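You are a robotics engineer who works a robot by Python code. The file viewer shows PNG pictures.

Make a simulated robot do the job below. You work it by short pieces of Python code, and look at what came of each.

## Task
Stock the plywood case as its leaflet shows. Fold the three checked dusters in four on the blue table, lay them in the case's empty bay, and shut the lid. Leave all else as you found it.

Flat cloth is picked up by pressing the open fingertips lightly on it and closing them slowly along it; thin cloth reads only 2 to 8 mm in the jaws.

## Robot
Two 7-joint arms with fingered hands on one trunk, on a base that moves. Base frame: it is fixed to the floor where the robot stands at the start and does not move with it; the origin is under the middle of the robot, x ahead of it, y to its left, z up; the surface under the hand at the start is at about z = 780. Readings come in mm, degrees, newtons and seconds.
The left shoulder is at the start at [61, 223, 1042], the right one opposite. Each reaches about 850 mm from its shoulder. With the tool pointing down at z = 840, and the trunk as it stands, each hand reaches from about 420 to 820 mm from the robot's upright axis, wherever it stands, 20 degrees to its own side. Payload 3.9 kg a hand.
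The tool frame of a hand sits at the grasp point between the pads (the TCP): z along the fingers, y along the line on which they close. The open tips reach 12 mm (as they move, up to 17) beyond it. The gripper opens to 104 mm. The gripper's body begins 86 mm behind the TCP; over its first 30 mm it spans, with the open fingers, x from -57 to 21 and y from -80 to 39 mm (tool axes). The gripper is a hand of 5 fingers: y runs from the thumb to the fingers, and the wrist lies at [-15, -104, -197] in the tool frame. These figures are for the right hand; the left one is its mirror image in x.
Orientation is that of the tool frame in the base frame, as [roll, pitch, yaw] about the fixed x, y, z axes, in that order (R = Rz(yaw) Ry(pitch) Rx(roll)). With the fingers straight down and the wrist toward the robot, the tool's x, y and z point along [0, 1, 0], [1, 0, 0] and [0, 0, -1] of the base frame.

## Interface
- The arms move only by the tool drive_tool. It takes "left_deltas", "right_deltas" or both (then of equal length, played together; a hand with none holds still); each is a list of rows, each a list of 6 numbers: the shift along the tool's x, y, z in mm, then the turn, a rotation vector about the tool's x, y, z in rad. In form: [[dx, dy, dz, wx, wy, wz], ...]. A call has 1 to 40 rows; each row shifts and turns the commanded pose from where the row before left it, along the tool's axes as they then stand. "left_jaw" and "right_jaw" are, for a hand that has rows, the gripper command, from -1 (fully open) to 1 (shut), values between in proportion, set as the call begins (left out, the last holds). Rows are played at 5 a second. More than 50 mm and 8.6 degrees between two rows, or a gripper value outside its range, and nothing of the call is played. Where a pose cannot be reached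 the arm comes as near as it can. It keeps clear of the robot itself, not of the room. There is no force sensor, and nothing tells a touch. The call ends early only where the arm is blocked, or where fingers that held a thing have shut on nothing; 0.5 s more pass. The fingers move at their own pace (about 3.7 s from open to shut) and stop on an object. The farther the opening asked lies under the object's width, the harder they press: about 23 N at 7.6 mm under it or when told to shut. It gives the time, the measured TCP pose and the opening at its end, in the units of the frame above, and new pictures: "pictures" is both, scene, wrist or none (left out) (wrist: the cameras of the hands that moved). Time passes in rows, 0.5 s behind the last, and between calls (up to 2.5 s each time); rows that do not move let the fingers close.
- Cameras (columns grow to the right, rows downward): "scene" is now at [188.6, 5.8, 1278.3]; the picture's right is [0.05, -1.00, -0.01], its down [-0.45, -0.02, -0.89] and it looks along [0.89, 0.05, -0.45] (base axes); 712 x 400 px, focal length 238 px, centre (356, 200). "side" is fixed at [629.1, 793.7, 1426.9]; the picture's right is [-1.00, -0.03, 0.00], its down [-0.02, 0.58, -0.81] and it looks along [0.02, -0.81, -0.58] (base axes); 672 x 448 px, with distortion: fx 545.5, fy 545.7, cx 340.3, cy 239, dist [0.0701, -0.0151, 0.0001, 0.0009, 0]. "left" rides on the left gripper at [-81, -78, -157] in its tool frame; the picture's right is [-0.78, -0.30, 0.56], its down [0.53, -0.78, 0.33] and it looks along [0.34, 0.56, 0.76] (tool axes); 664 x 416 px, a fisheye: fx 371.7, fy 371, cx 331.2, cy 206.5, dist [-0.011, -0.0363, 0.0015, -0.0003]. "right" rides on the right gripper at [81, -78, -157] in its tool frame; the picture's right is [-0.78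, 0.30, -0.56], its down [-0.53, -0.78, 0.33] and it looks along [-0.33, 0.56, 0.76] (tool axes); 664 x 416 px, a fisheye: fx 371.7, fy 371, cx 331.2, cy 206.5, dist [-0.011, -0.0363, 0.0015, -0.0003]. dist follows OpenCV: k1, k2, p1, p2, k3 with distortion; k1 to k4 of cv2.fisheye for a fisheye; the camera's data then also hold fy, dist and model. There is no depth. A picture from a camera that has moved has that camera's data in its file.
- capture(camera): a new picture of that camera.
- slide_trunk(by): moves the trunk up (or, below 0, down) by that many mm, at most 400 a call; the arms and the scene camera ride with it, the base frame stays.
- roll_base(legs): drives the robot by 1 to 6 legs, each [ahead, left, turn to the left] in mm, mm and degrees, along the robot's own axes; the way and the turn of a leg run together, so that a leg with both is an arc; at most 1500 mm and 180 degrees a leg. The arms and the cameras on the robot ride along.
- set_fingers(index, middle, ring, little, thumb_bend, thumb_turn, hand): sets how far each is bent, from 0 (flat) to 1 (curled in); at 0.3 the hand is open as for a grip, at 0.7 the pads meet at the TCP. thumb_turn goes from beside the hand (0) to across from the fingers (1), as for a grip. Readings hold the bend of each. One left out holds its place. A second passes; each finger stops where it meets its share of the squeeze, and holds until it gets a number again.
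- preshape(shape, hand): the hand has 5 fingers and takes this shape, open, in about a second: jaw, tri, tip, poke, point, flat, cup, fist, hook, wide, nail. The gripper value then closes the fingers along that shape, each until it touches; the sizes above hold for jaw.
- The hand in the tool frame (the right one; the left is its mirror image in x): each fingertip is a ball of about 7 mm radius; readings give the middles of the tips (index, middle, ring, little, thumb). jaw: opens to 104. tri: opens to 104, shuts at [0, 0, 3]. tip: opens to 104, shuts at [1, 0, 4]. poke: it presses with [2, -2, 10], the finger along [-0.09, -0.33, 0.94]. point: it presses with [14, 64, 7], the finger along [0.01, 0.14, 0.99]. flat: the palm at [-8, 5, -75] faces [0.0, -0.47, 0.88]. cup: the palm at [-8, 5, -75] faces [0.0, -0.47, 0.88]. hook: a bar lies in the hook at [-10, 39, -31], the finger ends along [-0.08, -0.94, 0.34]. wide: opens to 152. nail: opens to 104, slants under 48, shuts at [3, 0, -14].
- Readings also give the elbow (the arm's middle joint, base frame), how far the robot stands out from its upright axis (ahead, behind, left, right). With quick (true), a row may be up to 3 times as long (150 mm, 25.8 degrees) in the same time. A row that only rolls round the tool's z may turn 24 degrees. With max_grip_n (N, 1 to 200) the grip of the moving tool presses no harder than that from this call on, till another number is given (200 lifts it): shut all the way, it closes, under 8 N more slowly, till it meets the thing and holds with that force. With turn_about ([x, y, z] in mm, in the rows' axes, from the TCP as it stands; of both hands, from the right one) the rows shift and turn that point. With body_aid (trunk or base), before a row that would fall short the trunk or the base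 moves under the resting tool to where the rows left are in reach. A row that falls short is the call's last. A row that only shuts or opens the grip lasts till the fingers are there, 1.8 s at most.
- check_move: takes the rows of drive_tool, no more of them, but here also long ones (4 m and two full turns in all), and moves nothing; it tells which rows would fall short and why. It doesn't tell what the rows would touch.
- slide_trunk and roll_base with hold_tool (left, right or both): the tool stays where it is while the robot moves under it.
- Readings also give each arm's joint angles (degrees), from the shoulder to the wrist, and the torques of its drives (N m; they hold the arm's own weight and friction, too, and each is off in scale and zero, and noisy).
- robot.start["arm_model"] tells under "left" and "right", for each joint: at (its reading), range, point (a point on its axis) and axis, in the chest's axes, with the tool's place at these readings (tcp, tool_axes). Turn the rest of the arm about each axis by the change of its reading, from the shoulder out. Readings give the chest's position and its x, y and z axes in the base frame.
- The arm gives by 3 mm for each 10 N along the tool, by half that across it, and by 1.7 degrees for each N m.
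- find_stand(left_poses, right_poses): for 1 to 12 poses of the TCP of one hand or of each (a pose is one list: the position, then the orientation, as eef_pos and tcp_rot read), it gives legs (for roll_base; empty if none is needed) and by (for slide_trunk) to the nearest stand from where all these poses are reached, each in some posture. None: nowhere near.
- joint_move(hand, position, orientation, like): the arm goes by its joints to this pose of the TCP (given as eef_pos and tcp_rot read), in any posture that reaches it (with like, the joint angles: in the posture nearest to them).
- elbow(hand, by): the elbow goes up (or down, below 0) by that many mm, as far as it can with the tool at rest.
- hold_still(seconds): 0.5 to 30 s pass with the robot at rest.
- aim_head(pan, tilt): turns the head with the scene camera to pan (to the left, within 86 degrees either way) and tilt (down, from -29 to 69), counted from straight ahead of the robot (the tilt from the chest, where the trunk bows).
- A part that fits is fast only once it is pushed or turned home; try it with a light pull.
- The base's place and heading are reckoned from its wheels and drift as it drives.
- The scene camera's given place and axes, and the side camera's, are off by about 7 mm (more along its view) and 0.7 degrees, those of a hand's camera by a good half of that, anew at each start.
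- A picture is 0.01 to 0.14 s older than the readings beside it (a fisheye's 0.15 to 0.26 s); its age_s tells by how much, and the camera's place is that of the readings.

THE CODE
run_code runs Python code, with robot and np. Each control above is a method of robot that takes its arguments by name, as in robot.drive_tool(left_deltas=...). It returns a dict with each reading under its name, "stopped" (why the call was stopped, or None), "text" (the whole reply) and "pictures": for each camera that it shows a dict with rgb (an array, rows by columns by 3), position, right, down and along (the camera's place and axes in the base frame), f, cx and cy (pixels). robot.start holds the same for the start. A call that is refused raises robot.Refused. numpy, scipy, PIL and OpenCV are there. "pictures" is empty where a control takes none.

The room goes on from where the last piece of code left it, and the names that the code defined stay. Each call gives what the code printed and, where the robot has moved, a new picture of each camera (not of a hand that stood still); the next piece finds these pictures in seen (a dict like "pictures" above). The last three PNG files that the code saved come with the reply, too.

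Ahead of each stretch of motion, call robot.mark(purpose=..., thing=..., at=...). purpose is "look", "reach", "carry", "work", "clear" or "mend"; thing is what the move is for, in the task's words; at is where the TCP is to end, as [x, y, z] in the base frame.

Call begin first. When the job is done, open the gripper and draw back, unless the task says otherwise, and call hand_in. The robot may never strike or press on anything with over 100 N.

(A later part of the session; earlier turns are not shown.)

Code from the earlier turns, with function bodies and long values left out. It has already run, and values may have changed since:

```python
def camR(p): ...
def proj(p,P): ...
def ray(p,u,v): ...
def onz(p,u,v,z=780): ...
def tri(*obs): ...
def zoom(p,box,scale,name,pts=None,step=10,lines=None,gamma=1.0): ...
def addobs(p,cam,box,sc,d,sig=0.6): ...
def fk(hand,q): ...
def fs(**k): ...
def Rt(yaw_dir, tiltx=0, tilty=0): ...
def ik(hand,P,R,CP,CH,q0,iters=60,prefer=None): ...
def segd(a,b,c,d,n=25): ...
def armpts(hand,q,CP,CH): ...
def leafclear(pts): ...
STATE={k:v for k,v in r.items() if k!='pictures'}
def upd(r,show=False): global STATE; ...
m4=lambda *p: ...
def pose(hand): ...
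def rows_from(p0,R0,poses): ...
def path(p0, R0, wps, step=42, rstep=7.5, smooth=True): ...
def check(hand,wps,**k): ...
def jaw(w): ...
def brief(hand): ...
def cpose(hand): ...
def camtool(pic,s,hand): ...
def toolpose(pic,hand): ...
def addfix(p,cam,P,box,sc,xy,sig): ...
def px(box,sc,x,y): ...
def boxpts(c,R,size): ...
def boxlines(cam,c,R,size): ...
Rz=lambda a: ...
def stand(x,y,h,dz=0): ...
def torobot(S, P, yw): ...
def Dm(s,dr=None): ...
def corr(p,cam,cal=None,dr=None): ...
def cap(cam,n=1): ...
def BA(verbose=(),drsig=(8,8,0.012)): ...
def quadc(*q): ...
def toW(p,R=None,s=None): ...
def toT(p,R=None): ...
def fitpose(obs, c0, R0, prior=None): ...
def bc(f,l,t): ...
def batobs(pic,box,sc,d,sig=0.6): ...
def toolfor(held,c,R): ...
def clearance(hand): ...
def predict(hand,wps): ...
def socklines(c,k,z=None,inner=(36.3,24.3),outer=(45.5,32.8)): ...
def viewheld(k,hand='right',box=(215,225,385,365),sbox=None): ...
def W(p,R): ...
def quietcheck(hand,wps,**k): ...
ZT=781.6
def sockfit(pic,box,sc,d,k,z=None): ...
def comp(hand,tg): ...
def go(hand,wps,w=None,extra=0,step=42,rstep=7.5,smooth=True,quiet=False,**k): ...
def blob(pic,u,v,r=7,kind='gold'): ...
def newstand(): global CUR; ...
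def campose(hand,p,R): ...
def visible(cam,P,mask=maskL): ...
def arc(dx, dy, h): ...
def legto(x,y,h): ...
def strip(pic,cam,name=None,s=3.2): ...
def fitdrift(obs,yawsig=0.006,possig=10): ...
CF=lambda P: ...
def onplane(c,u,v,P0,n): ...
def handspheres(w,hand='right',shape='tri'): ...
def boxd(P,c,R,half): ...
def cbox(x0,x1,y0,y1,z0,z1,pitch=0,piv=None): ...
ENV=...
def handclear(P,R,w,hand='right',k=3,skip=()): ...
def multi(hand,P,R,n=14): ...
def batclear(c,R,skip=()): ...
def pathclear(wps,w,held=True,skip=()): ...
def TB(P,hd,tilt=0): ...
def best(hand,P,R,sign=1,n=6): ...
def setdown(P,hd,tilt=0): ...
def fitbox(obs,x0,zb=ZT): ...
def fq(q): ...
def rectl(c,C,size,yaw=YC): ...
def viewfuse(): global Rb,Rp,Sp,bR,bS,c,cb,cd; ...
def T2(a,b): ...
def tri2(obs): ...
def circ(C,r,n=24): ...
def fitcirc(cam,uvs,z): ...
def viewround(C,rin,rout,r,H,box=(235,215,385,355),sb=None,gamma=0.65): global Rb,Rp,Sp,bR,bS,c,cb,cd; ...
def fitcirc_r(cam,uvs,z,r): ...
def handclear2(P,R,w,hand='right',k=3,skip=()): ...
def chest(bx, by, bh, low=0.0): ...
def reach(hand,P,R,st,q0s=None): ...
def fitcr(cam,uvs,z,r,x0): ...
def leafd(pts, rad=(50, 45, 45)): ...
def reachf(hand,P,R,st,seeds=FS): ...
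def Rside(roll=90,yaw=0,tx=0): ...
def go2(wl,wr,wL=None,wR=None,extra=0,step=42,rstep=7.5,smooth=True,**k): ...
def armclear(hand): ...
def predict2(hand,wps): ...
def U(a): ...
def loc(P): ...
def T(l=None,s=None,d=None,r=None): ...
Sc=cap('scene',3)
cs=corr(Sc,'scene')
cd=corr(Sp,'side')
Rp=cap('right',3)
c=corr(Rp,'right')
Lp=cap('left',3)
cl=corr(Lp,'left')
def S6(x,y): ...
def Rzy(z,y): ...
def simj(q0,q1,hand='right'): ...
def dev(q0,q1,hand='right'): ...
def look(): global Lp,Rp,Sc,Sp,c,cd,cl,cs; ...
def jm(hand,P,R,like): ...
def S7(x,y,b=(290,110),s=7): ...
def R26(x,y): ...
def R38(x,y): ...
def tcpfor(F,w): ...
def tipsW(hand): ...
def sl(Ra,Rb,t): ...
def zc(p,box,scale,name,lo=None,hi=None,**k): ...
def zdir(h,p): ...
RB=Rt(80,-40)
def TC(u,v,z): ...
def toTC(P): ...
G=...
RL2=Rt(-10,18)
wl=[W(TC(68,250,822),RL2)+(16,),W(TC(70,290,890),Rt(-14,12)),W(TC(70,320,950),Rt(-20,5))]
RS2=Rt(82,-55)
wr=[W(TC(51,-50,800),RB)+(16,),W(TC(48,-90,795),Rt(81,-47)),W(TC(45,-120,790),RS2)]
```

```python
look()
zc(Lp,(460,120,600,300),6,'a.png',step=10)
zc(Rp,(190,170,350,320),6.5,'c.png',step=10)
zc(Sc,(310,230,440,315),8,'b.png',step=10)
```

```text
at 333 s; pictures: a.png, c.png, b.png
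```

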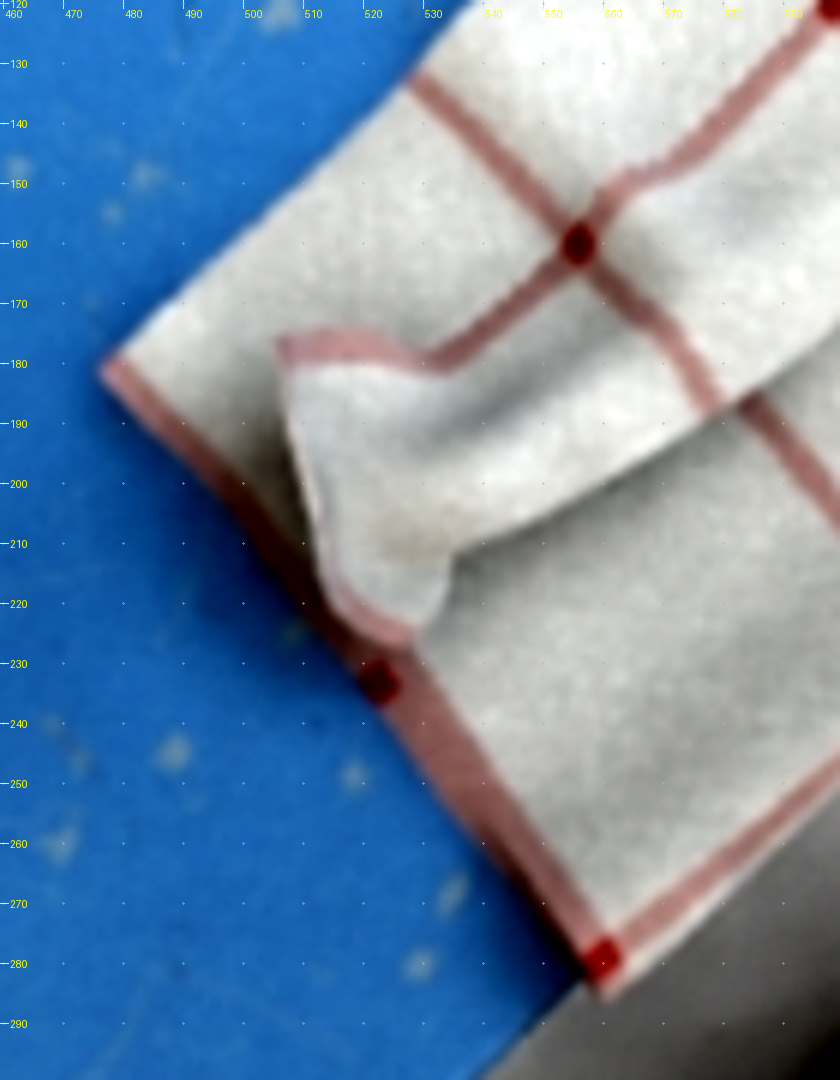

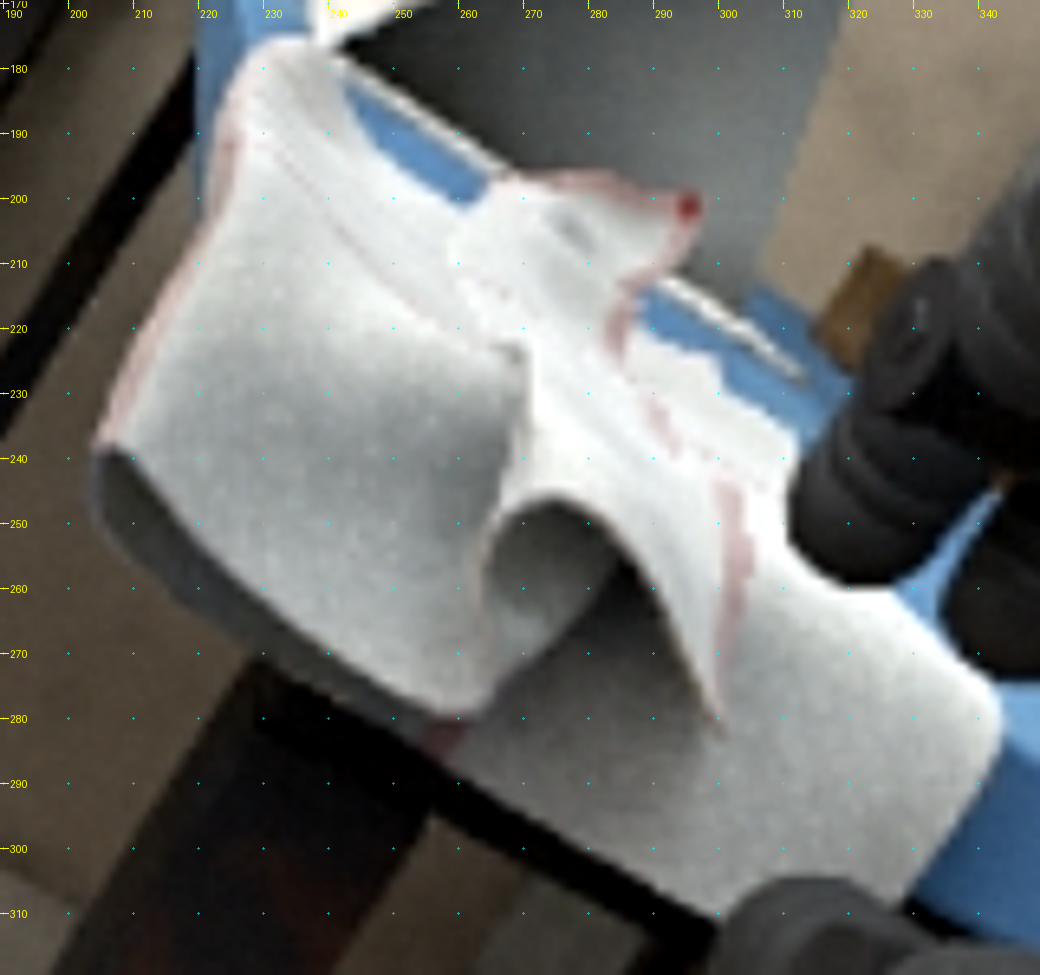

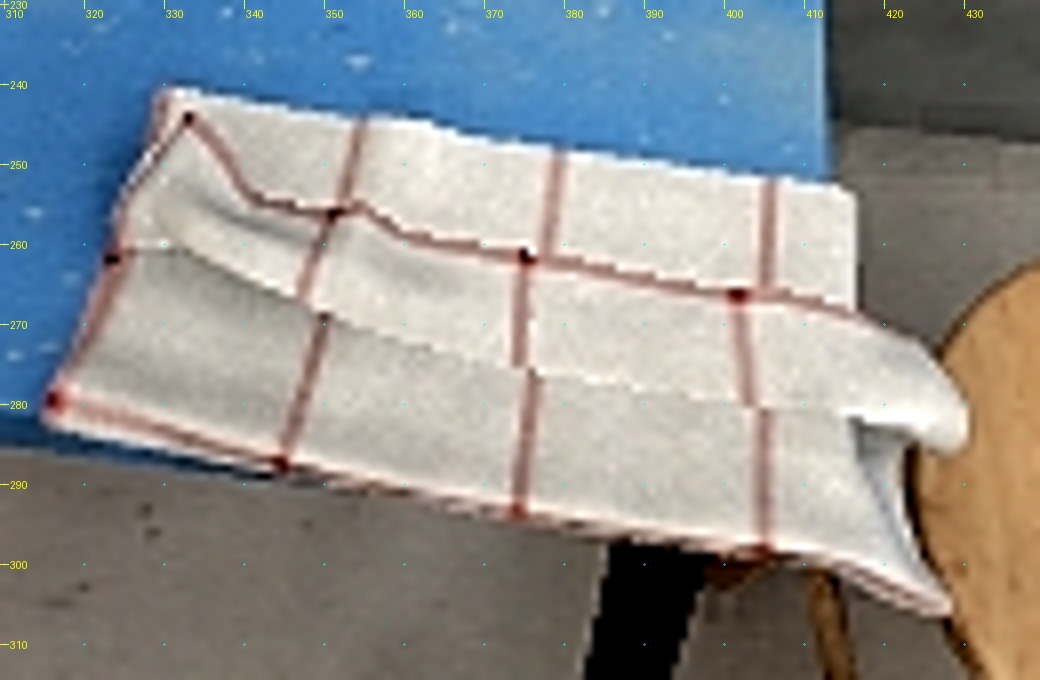

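```python
G={'A':[(cl,507,177),(cs,333,244.2),(c,295.5,201)],'A2':[(cl,512,212),(cs,325,254),(c,270,197)],'A3':[(cl,531,179.5),(cs,341.5,254.5)],'e1':[(cl,556,160),(cs,351.3,256)],'e2':[(cl,598,121),(cs,375.2,261.5)],'e3':[(cl,632,82),(cs,401.7,266.3)],
'B':[(c,300,281),(cs,428,275)],'B2':[(c,266,250),(cs,429.5,285)],'B3':[(c,275,246),(cs,430.5,282)],'crease R':[(c,206,240),(cs,428.5,305.5)],'pleat':[(c,270,223),(cs,416,281.5)],'C':[(c,322,318),(cs,416.5,266)]}
for k,v in G.items():
    P,e=tri(*v); print(k,toTC(P).round(1),np.abs(e).max())
```

```text
A [ 90.2 207.  812.2] 2.6
A2 [ 65.5 224.2 798. ] 6.4
A3 [ 83.5 185.9 778.7] 0.8
e1 [ 75.8 158.4 789.9] 0.7
e2 [ 70.4  96.4 785.7] 0.4
e3 [ 66.   29.5 785. ] 0.4
B [ 61.9 -38.6 767.1] 2.1
B2 [ 29.2 -37.6 775.1] 1.4
B3 [ 33.3 -38.8 781.5] 2.2
crease R [-12.  -36.1 757.4] 0.2
pleat [ 27.7  -3.3 789.2] 0.3
C [102.3 -17.6 741.9] 7.0
at 333 s; pictures: none, as the robot has not moved
```

```python
def dens(L,n=30):
    L=np.array(L,float); s=np.concatenate([[0],np.cumsum(np.linalg.norm(np.diff(L,axis=0),axis=1))]); t=np.linspace(0,s[-1],n*len(L))
    return np.stack([np.interp(t,s,L[:,0]),np.interp(t,s,L[:,1])],1)
def curve(ca,La,cb,Lb,fmt=None):
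    B_=dens(Lb); DB=np.array([ray(cb,*b) for b in B_]); out=[]
    for a in La:
        da=ray(ca,*a); n=np.cross(da,DB); n/=np.linalg.norm(n,axis=1)[:,None]; d=np.abs(n@(cb['position']-ca['position'])); i=d.argmin()
        P,e=tri((ca,*a),(cb,*B_[i])); out.append(P); print(a,B_[i].round(1),(fmt or (lambda x:x))(P).round(1),round(d[i],1))
    return np.array(out)
print('A side'); curve(c,[(295.5,201),(288,198.5),(280,196),(270,196.5),(264,200)],cl,[(506,177),(507,190),(510,205),(513,217),(520,224),(528,226)],toTC)
print('A side'); curve(c,[(295.5,201),(288,198.5),(280,196),(270,196.5),(264,200)],cs,[(333,244),(330,247.5),(326,252.5),(324.5,257),(324,260)],toTC)
print('A top'); curve(cl,[(507,177),(516,177),(524,179),(531,179.5)],c,[(295.5,201),(294,207),(287,212),(285,217),(284,225)],toTC)
print('B'); curve(c,[(300,281),(293,266),(285,252),(275,246),(266,250),(263,260)],cs,[(427,274),(429,277),(430.5,282),(429.5,285),(426,286),(423,283.5)],toTC)
print('B top'); curve(c,[(300,281),(301,268),(303,257),(301,245)],cs,[(428,275),(424,272),(416,268.5),(408,266.7),(401.7,266.3)],toTC)
print('lower edge'); curve(c,[(212,256),(230,270),(255,286),(280,299),(298,309)],cs,[(428,306),(423,298),(419,289),(417,282),(416.5,266)],toTC);
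```

```text
A side
(295.5, 201) [506.4 182.6] [ 89.1 209.2 811.3] 0.1
(288, 198.5) [508.4 196.9] [ 80.  216.3 808.2] 0.1
(280, 196) [511.7 212. ] [ 69.7 222.7 804.7] 0.0
(270, 196.5) [521.  224.2] [ 58.3 223.3 796.1] 0.1
(264, 200) [528. 226.] [ 53.7 219.1 787.7] 1.3
A side
(295.5, 201) [332.5 244.6] [ 89.2 209.2 811.4] 0.1
(288, 198.5) [329.5 248.1] [ 79.7 215.3 808.3] 0.1
(280, 196) [326.3 252.1] [ 69.5 221.6 804.7] 0.1
(270, 196.5) [324.4 257.5] [ 58.5 225.  796.1] 0.0
(264, 200) [324. 260.] [ 55.2 226.4 787.5] 1.7
A top
(507, 177) [294.  206.9] [ 92.7 204.6 804.1] 3.4
(516, 177) [293.3 207.5] [ 89.1 198.3 802.5] 0.1
(524, 179) [288.4 211. ] [ 84.7 193.1 795. ] 0.1
(531, 179.5) [285.  216.9] [ 83.  186.8 786. ] 1.6
B
(300, 281) [427. 274.] [ 63.5 -36.1 766.9] 1.7
(293, 266) [428.6 276.5] [ 52.3 -37.4 774.8] 0.0
(285, 252) [429.8 279.8] [ 40.8 -38.2 780.8] 0.0
(275, 246) [430.1 283.3] [ 32.1 -38.2 780.7] 0.1
(266, 250) [427.9 285.5] [ 29.1 -34.2 774. ] 0.0
(263, 260) [425.2 285.3] [ 32.7 -29.7 765.5] 0.0
B top
(300, 281) [424.5 272.4] [ 66.7 -30.1 766. ] 0.0
(301, 268) [410.9 267.4] [ 74.4   4.3 769.4] 0.0
(303, 257) [419.4 270. ] [ 63.3 -14.4 781.3] 0.0
(301, 245) [425.6 273.2] [ 51.8 -27.  790.2] 0.0
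lower edge
(212, 256) [425.7 302.4] [ -1.7 -32.2 748.4] 0.0
(230, 270) [421.6 294.9] [ 17.  -24.3 744.1] 0.3
(255, 286) [417.9 285. ] [ 42.7 -16.9 740.9] 0.3
(280, 299) [416.8 276. ] [ 67.2 -15.1 741.1] 0.0
(298, 309) [416.6 269.7] [ 85.5 -15.4 740.9] 0.2
at 333 s; pictures: none, as the robot has not moved
```

```python
for yw,tx in [(15,30),(10,30),(5,28),(20,35)]:
    RL3=Rt(yw,tx); PL=TC(80,207,805)
    wl=[W(PL-70*RL3[:,2],RL3),W(PL,RL3),W(TC(103,213,798),RL3)]
    print(yw,tx,quietcheck('left',wl)); predict2('left',wl)
RR3=Rt(82,-60)
wr=[W(TC(45,-70,783),RR3),W(TC(45,-22,783),RR3),W(TC(89,-32,787),RR3)]
print(quietcheck('right',wr)); predict2('right',wr)
```

```text
15 30 every row is in reach
left ok True arm-leaf 121 margin 14 hand ('leaf', 91.7) q [ 67.  22. -70.  88.  58. -95.  73.]
10 30 every row is in reach
left ok True arm-leaf 121 margin 15 hand ('leaf', 93.0) q [ 67.  22. -70.  87.  58. -94.  68.]
5 28 every row is in reach
left ok True arm-leaf 123 margin 16 hand ('leaf', 96.7) q [ 68.  23. -71.  89.  57. -93.  65.]
20 35 every row is in reach
left ok True arm-leaf 114 margin 13 hand ('leaf', 88.6) q [ 67.  22. -68.  84.  62. -96.  75.]
every row is in reach
right ok True arm-leaf 605 margin 32 hand ('front', 397.3) q [  67.   52. -113.   72.   26.   74.   36.]
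at 333 s; pictures: scene, side
```

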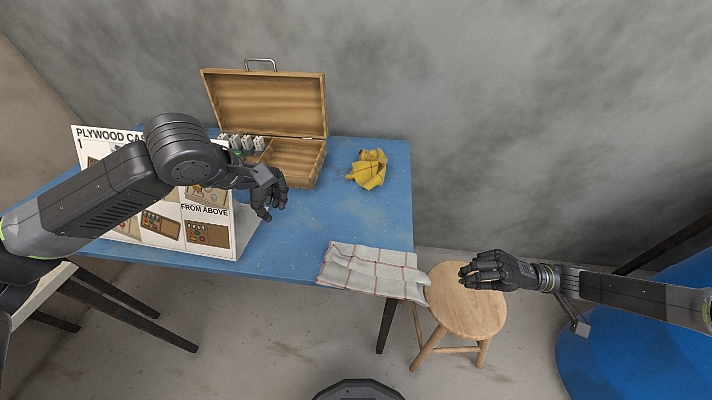

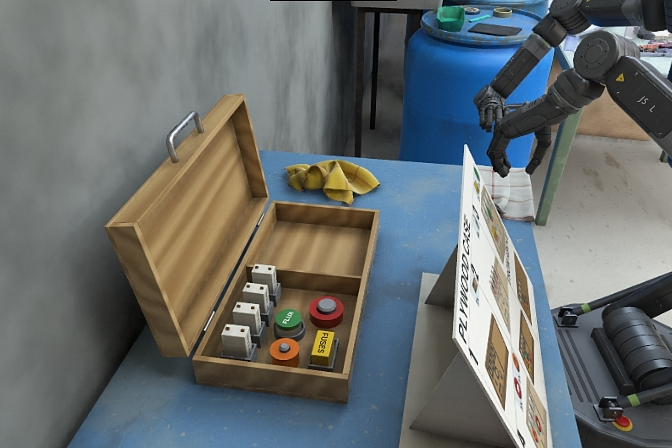

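```python
RL3=Rt(15,30); PL=TC(82,207,805)
wl=[W(PL-65*RL3[:,2],RL3),W(PL,RL3)+(16,)]
wr=[W(TC(44,-75,783),RR3),W(TC(44,-22,783),RR3)+(14,)]
print(go2(wl,wr,check=True))
robot.mark(purpose="mend",thing="white duster: take the two upper corners to pull out the pleat",at=list(wl[-1][0].round()))
r=go2(wl,wr,wL=21,wR=18,extra=3,step=32)
look()
zc(Lp,(260,180,440,360),5,'a.png',step=10)
zc(Rp,(230,190,410,370),5,'c.png',step=10)
zc(Sc,(310,220,460,315),7,'b.png',step=10)
```

```text
every row is in reach
left t 335.3 W [ 326.9 -207.5  804.8] w 21.4 rows 13 err [-1.3  0.9 -0.2] [ 0.1 -0.  -0.1] q [ 66  24 -69  94  58 -98  78]
right t 335.3 W [ 258.3 -429.   783.3] w 18.4 rows 13 err [-0.4  0.8  0.3] [-0.   0.2 -0.1] q [  64   56 -112   82   24   68   31]
at 335 s; pictures: scene, right, left, side, a.png, c.png, b.png
```

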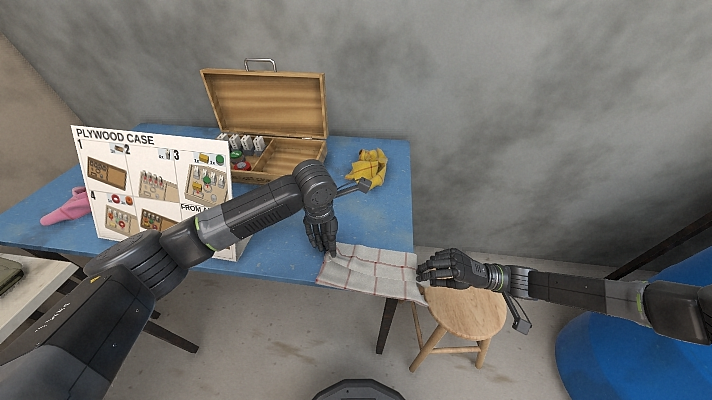

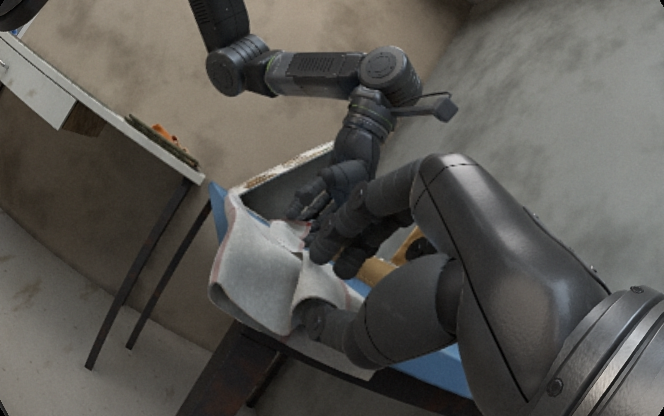

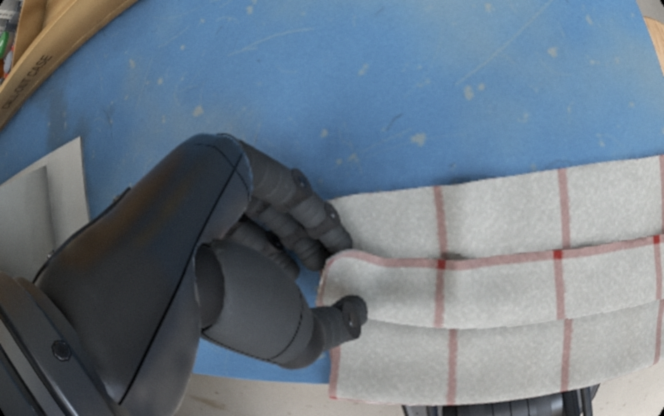

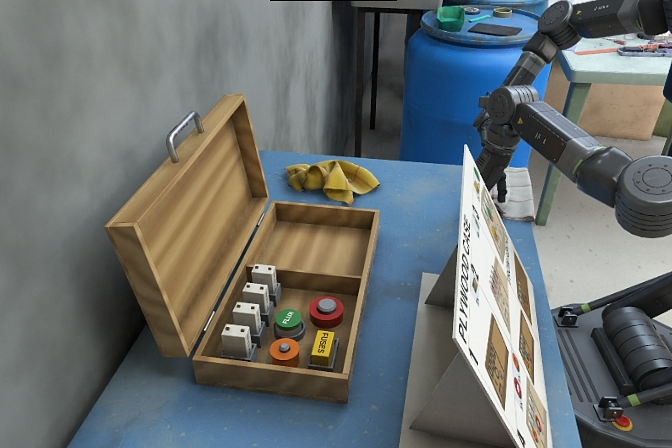

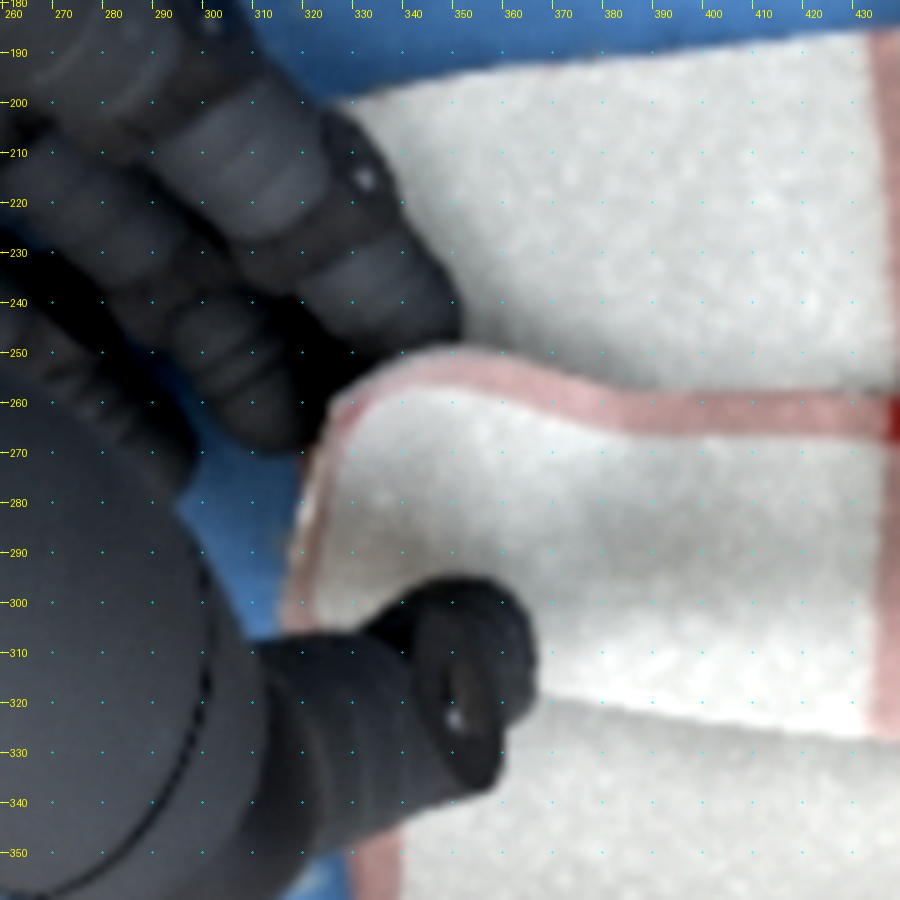

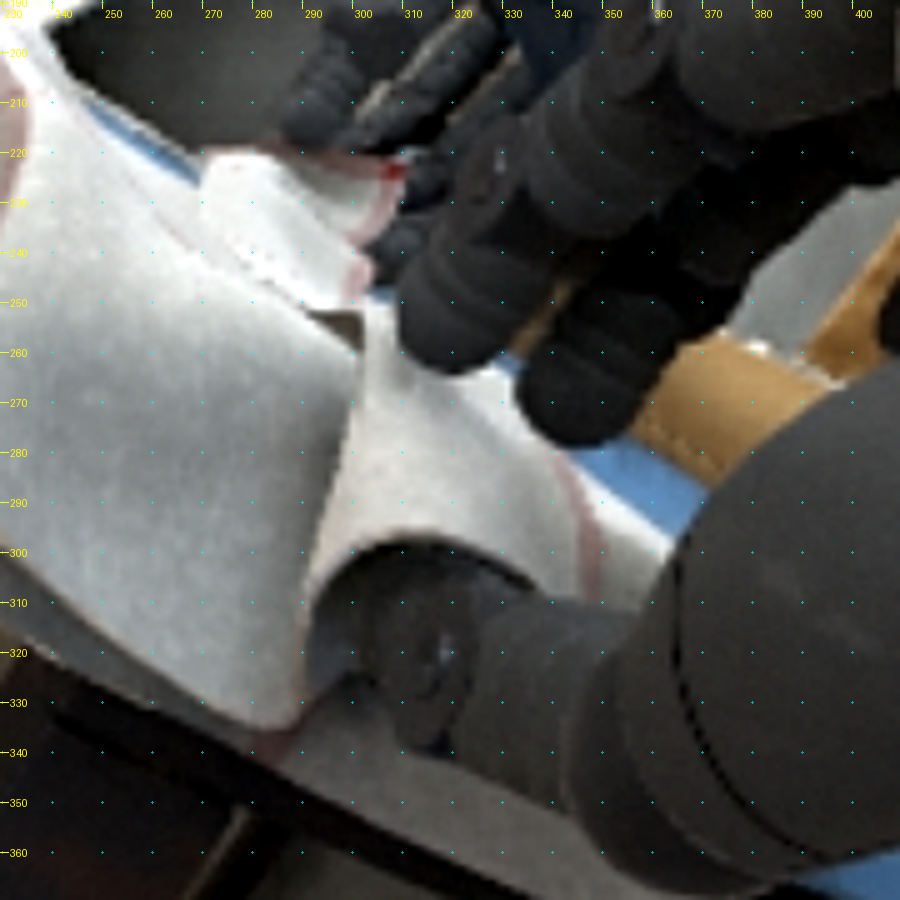

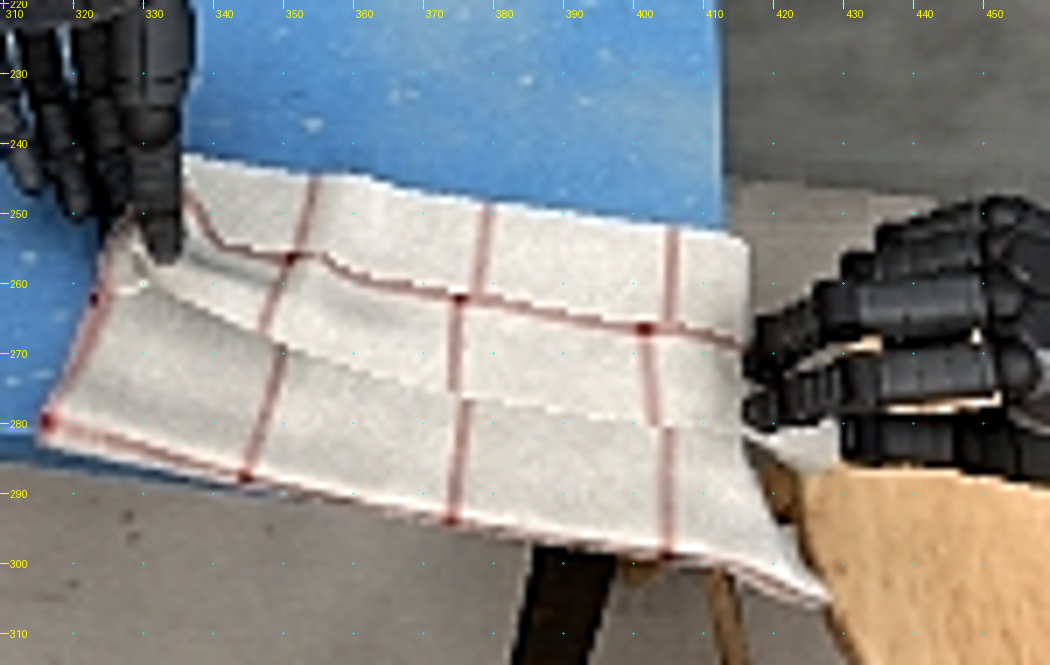

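```python
robot.mark(purpose="mend",thing="white duster: pull the pleat out of the first fold",at=list(toT(TC(104,212,800)).round()) if np.ndim(toT(TC(104,212,800)))==1 else [350,-230,800])
r=upd(robot.drive_tool(left_deltas=[[0.]*6]*2,right_deltas=[[0.]*6]*2,left_jaw=1.0,right_jaw=1.0,max_grip_n=14))
print(STATE['left_fingertips'],STATE['right_fingertips'],STATE['clock'])
wl=[W(TC(94,210,803),RL3),W(TC(106,212,800),RL3)]
wr=[W(TC(66,-27,788),RR3),W(TC(89,-31,787),RR3)]
r=go2(wl,wr,extra=2,step=11)
look()
zc(Lp,(260,150,664,416),2.6,'a.png',step=20)
zc(Rp,(130,170,410,400),3.5,'c.png',step=20)
zc(Sc,(310,220,460,315),7,'b.png',step=10)
```

```text
[[-5.1, 2.3, 4.1], [11.0, -0.1, 4.0], [26.8, 0.7, 1.5], [43.2, 2.4, -11.6], [0.0, -6.9, 3.9]] [[10.4, 2.0, 3.8], [-9.8, 1.9, 3.5], [-25.2, -6.2, -63.7], [-36.7, -6.0, -69.6], [-0.6, -6.6, 4.6]] 337.7
left t 339.3 W [ 351.3 -206.2  800.6] w 0.0 rows 7 err [-1.4  0.5  0.6] [ 0.1 -0.1 -0. ] q [ 67  22 -69  88  58 -96  74]
right t 339.3 W [ 301.6 -444.   788.1] w 0.0 rows 7 err [-0.4  0.9  1.1] [-0.1  0.2 -0.2] q [  67   52 -112   72   25   73   36]
at 339 s; pictures: scene, right, left, side, a.png, c.png, b.png
```

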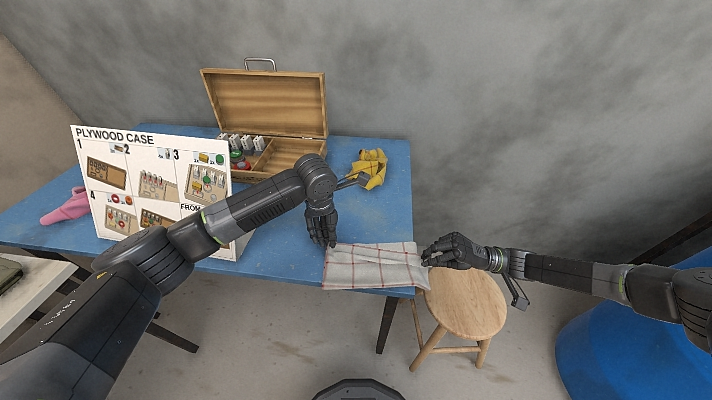

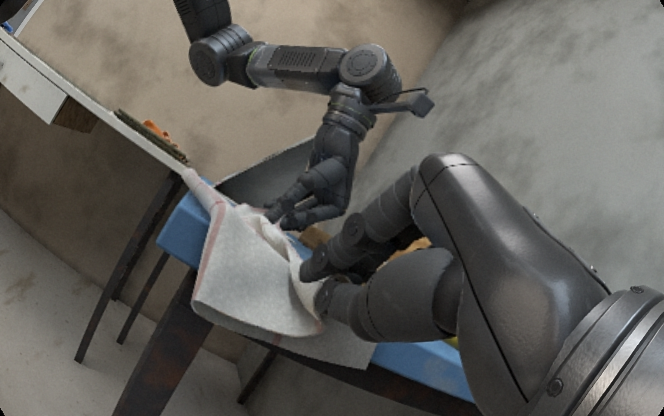

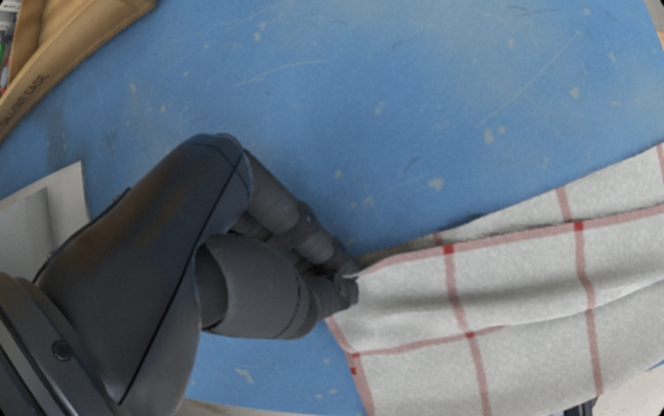

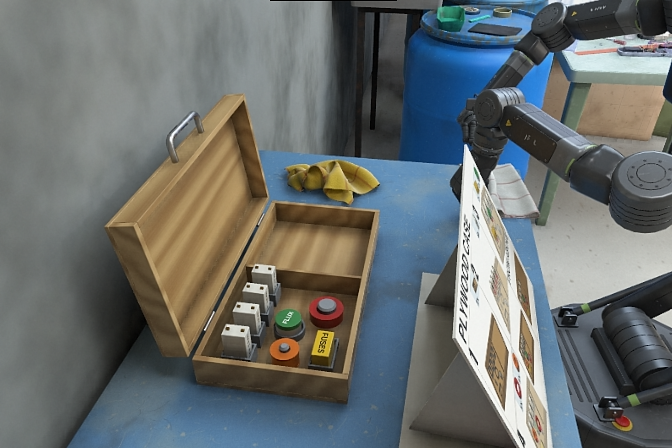

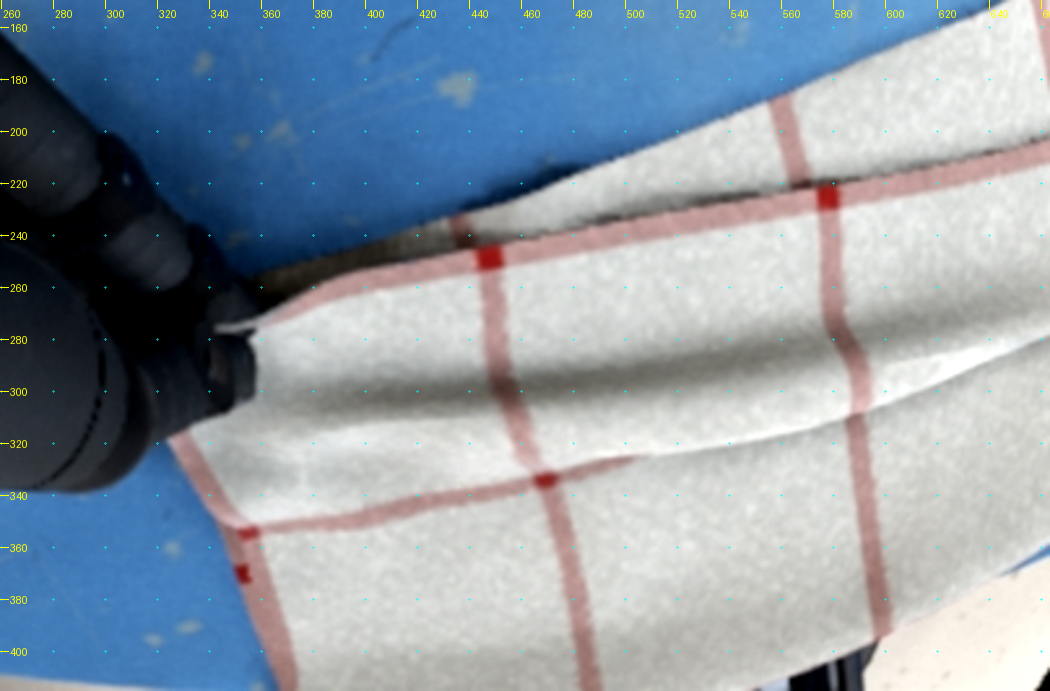

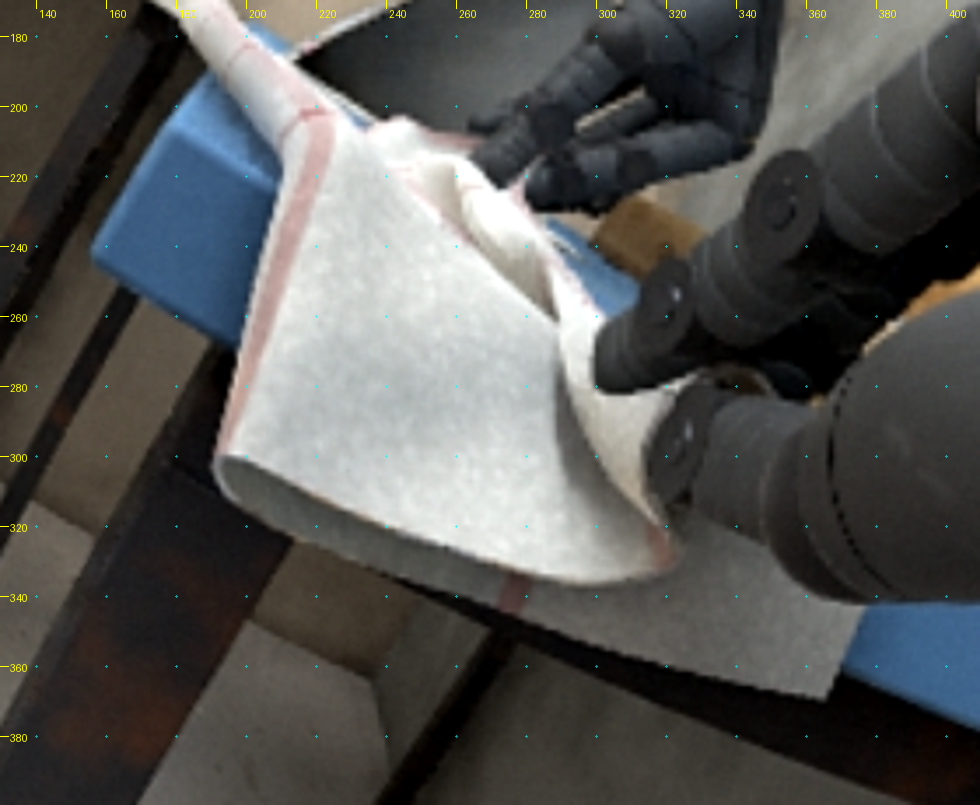

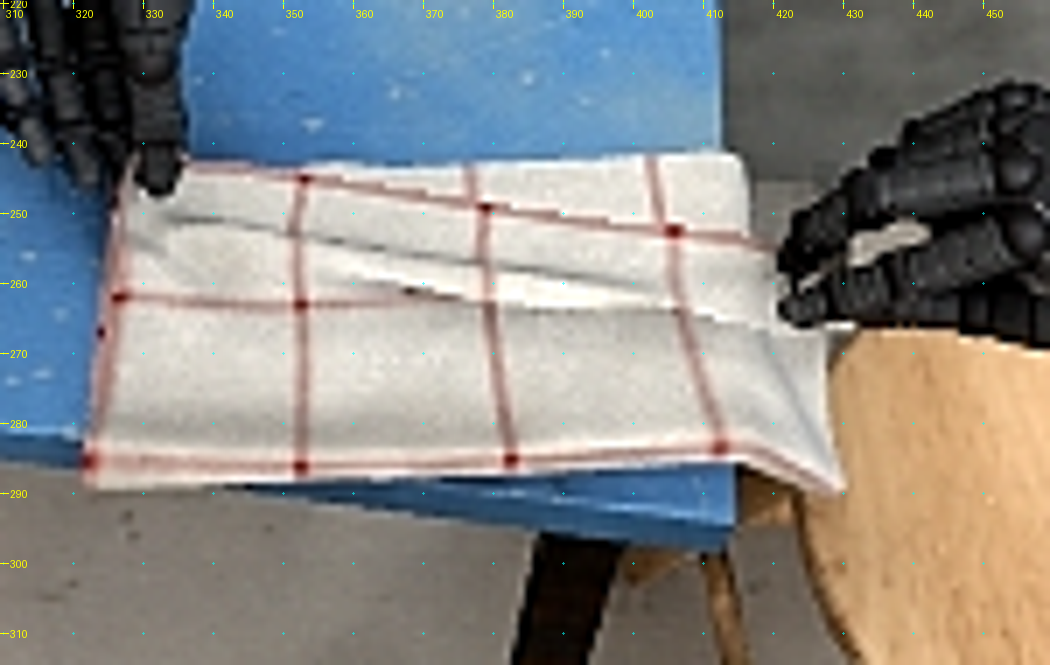

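```python
for k,p_ in {'24':(376.6,243),'34':(402.6,241.5),'edgeR':(413,241.5),'l3':(324,267),'l1':(326.6,262),'11':(352.6,263),'e1':(353,245),'e2':(378.8,249),'e3':(405.8,252.4)}.items(): print(k,toTC(onz(cs,*p_,ZT+3)).round(1))
for k,p_ in {'l2':(322.3,285.4),'12':(352.6,286),'22':(382.5,285.2),'32':(412.5,283.4)}.items(): print(k,toTC(onz(cs,*p_,ZT+10)).round(1))
print([toTC(onz(cl,*p_,ZT+2)).round(1) for p_ in [(435,232),(559,186),(658,150),(352,370)]])
```

```text
24 [126.5  97.  784.6]
34 [140.4  27.4 784.6]
edgeR [ 1.440e+02 -6.000e-01  7.846e+02]
l3 [ 38.6 222.3 784.6]
l1 [ 53.  218.9 784.6]
11 [ 58.9 152.8 784.6]
e1 [112.  159.5 784.6]
e2 [108.5  89.8 784.6]
e3 [107.3  19.  784.6]
l2 [-11.4 214.  791.6]
12 [ -3.6 143.5 791.6]
22 [  7.5  74.6 791.6]
32 [ 21.    5.2 791.6]
[array([117.9, 164.2, 783.6]), array([130.1,  97. , 783.6]), array([139.2,  28.4, 783.6]), array([ 41.5, 222.8, 783.6])]
at 339 s; pictures: none, as the robot has not moved
```

```python
D0=np.array([106.,232.]); ang=9.7
def CP(a,d,h,D0=None,ang_=None):
    D0=globals()['D0'] if D0 is None else D0; t=np.radians(ang if ang_ is None else ang_)
    eu=np.array([np.cos(t),np.sin(t)]); ev=np.array([-np.sin(t),np.cos(t)]); p=D0-a*ev-d*eu
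    return TC(p[0],p[1],ZT+2+h)
RL4=Rt(5,18); RR4=Rt(90,-52)
wl=[W(CP(18,50,62),Rt(10,24)),W(CP(18,104,104),RL4),W(CP(18,102,99),RL4),W(CP(18,60,57),Rt(8,24)),W(CP(18,16,14),Rt(10,30))]
wr=[W(CP(258,72,52),Rt(86,-56)),W(CP(260,106,91),RR4),W(CP(260,104,86),RR4),W(CP(260,66,48),Rt(90,-56)),W(CP(260,26,7),Rt(90,-60))]
ck=go2(wl,wr,check=True); print(ck); predict2('left',wl); predict2('right',wr)
if ck.startswith('every'):
    robot.mark(purpose="mend",thing="white duster: lay the upper half again without the pleat",at=list(wl[-1][0].round()))
    r=go2(wl,wr,extra=2,step=16,smooth=False)
    look()
    zc(Lp,(260,150,664,416),2.6,'a.png',step=20)
    zc(Rp,(130,170,410,400),3.5,'c.png',step=20)
    zc(Sc,(310,220,460,315),7,'b.png',step=10)
```

```text
every row is in reach
left ok True arm-leaf 124 margin 10 hand ('front', 163.5) q [ 67.  23. -70.  90.  58. -95.  70.]
right ok True arm-leaf 602 margin 29 hand ('front', 377.1) q [  68.   42. -113.   53.   22.   86.   45.]
left t 343.3 W [ 338.5 -204.1  798.1] w 0.0 rows 19 err [-1.5  1.3  0.5] [ 0.  -0.2  0.2] q [ 73  25 -80  91  64 -89  74]
right t 343.3 W [ 336.1 -446.2  790.8] w 0.0 rows 19 err [-1.1  1.4  0.2] [0.1 0.3 0.2] q [  68   42 -112   54   21   86   45]
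at 344 s; pictures: scene, right, left, side, a.png, c.png, b.png
```

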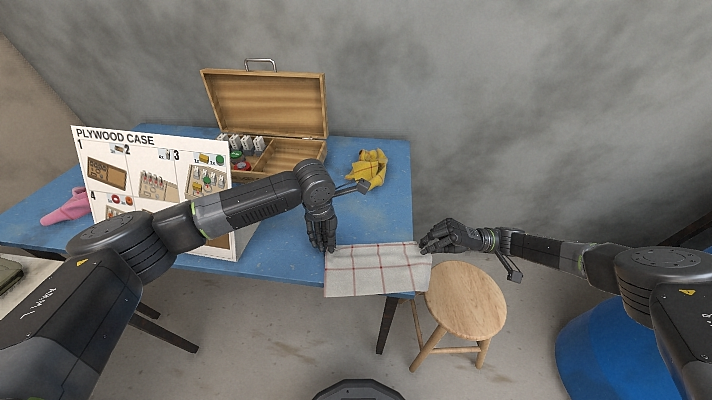

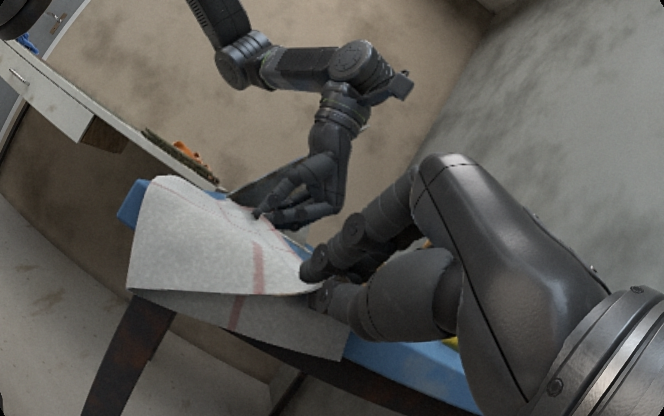

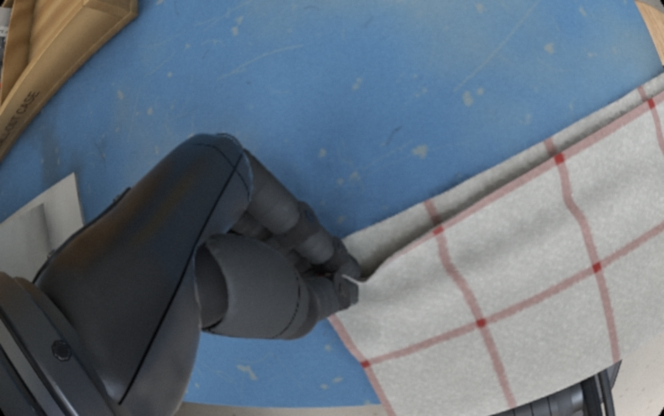

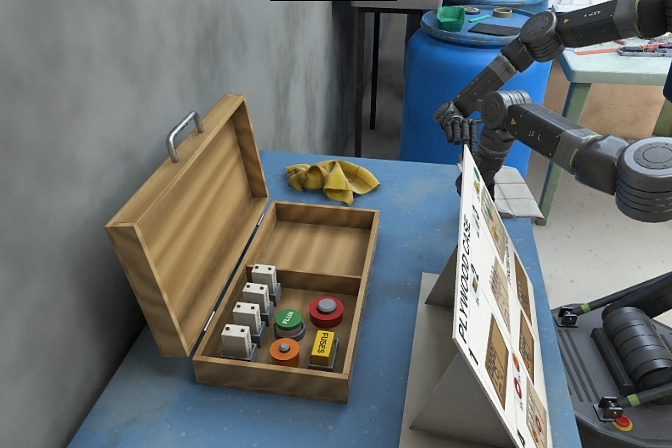

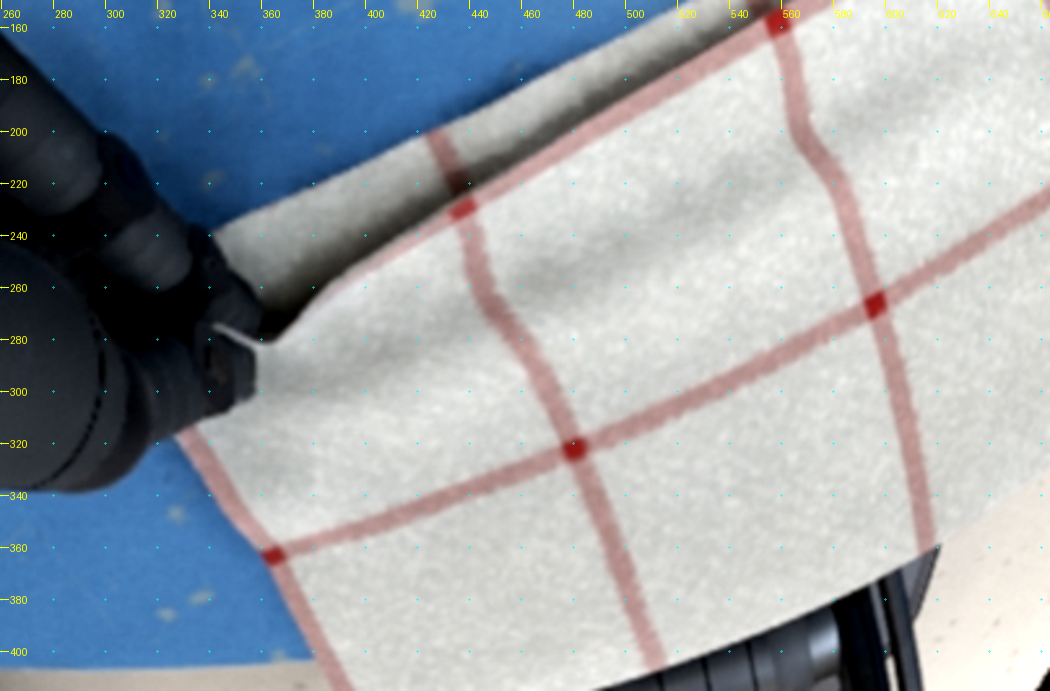

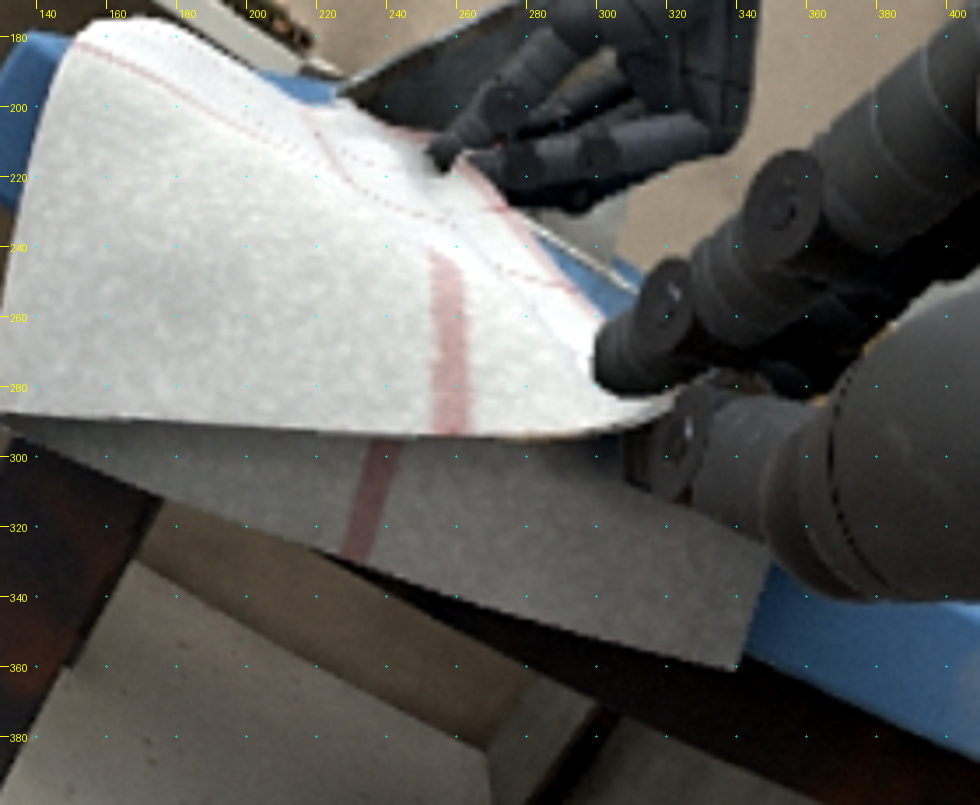

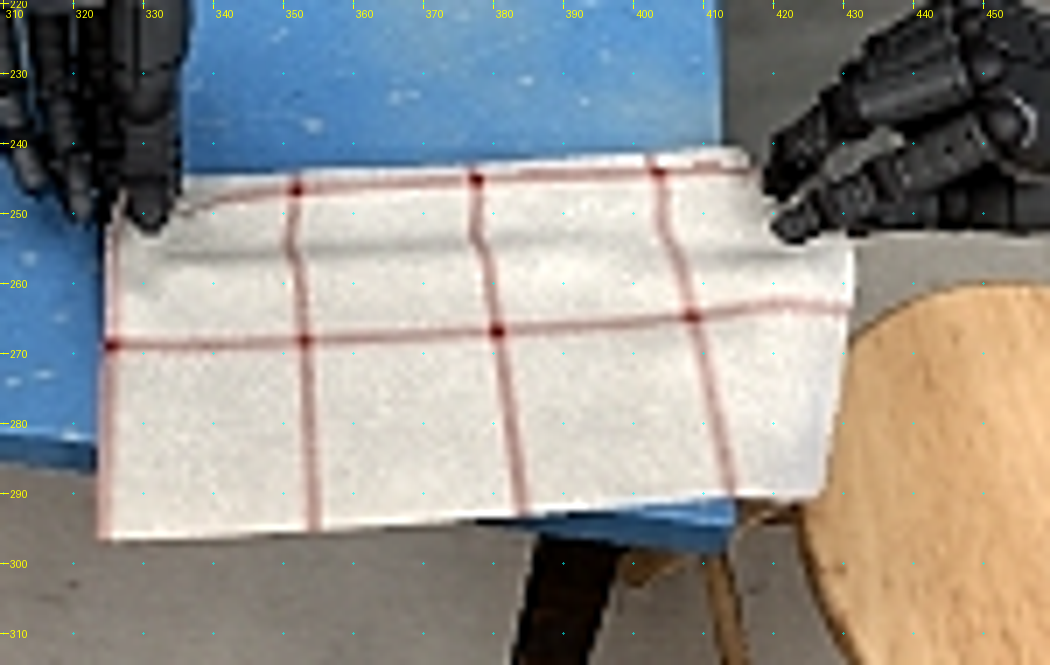

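```python
print('elbow',toW(np.array(STATE['right_elbow'])).round(), list(ENV.keys()))
RL5=Rt(10,30); RR5=Rt(90,-75)
pl=toW(cpose('left')[0]); pr=toW(cpose('right')[0])
wl=[W(CP(8,-14,28),RL5)+(14,),W(CP(-25,-10,80),Rt(0,22)),W(TC(80,315,950),Rt(-15,8))]
wr=[W(CP(292,26,5),Rt(90,-60))+(14,),W(CP(335,45,-8),Rt(90,-68)),W(CP(345,66,-18),RR5)]
print(go2(wl,wr,check=True)); predict2('left',wl); predict2('right',wr)
def elbows(hand,wps):
    cp=np.array(STATE['chest position']);ch=np.array(STATE['chest axes']).T;q=STATE[hand+'_joint angles']
    for p,R in path(*cpose(hand),wps): q,ok=ik(hand,p,R,cp,ch,q)
    return np.array([toW(x) for x in armpts(hand,q,cp,ch)]).round()
E_=elbows('right',wr); print(E_[::max(1,len(E_)//8)])
# barrel and stool
print('barrel foot',[onz(cs,*p_,0).round() for p_ in [(557,335),(563,365),(575,392)]],[onz(cd,*p_,0).round() for p_ in [(402,150)]])
```

```text
elbow [ 132. -698. 1008.] ['table', 'wall', 'front', 'back', 'right', 'left', 'div', 'floor', 'lidR', 'lidL', 'lidP', 'lidB', 'lidT', 'fuse', 'yellow', 'b1', 'b2', 'b3', 'leaf', 'b4', 'pin', 'peg']
right hand would fall short: row 6, 7 (row 6: joint 6 at its end (1 is at the shoulder); short by 5.0 mm and 1.0 degrees; the last pose is in reach with the trunk moved by -100.0 mm; with body_aid the robot looks for a place from which the rows are in reach)
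left ok True arm-leaf 116 margin 26 hand ('leaf', 83.8) q [ 84.  50. -71. 116.  67. -83.  49.]
right ok False arm-leaf 616 margin 2 hand ('front', 386.9) q [ 44.  36. -68.  26.  -0. 113.  55.]
[[ -94. -424. 1128.]
 [ -94. -493. 1128.]
 [ -43. -551. 1067.]
 [  88. -671.  920.]
 [ 153. -709.  856.]
 [ 305. -750.  725.]
 [ 307. -698.  744.]]
barrel foot [array([  328., -1262.,     0.]), array([  203., -1217.,     0.]), array([  106., -1210.,     0.])] [array([  338., -2060.,     0.])]
at 344 s; pictures: scene, side
```

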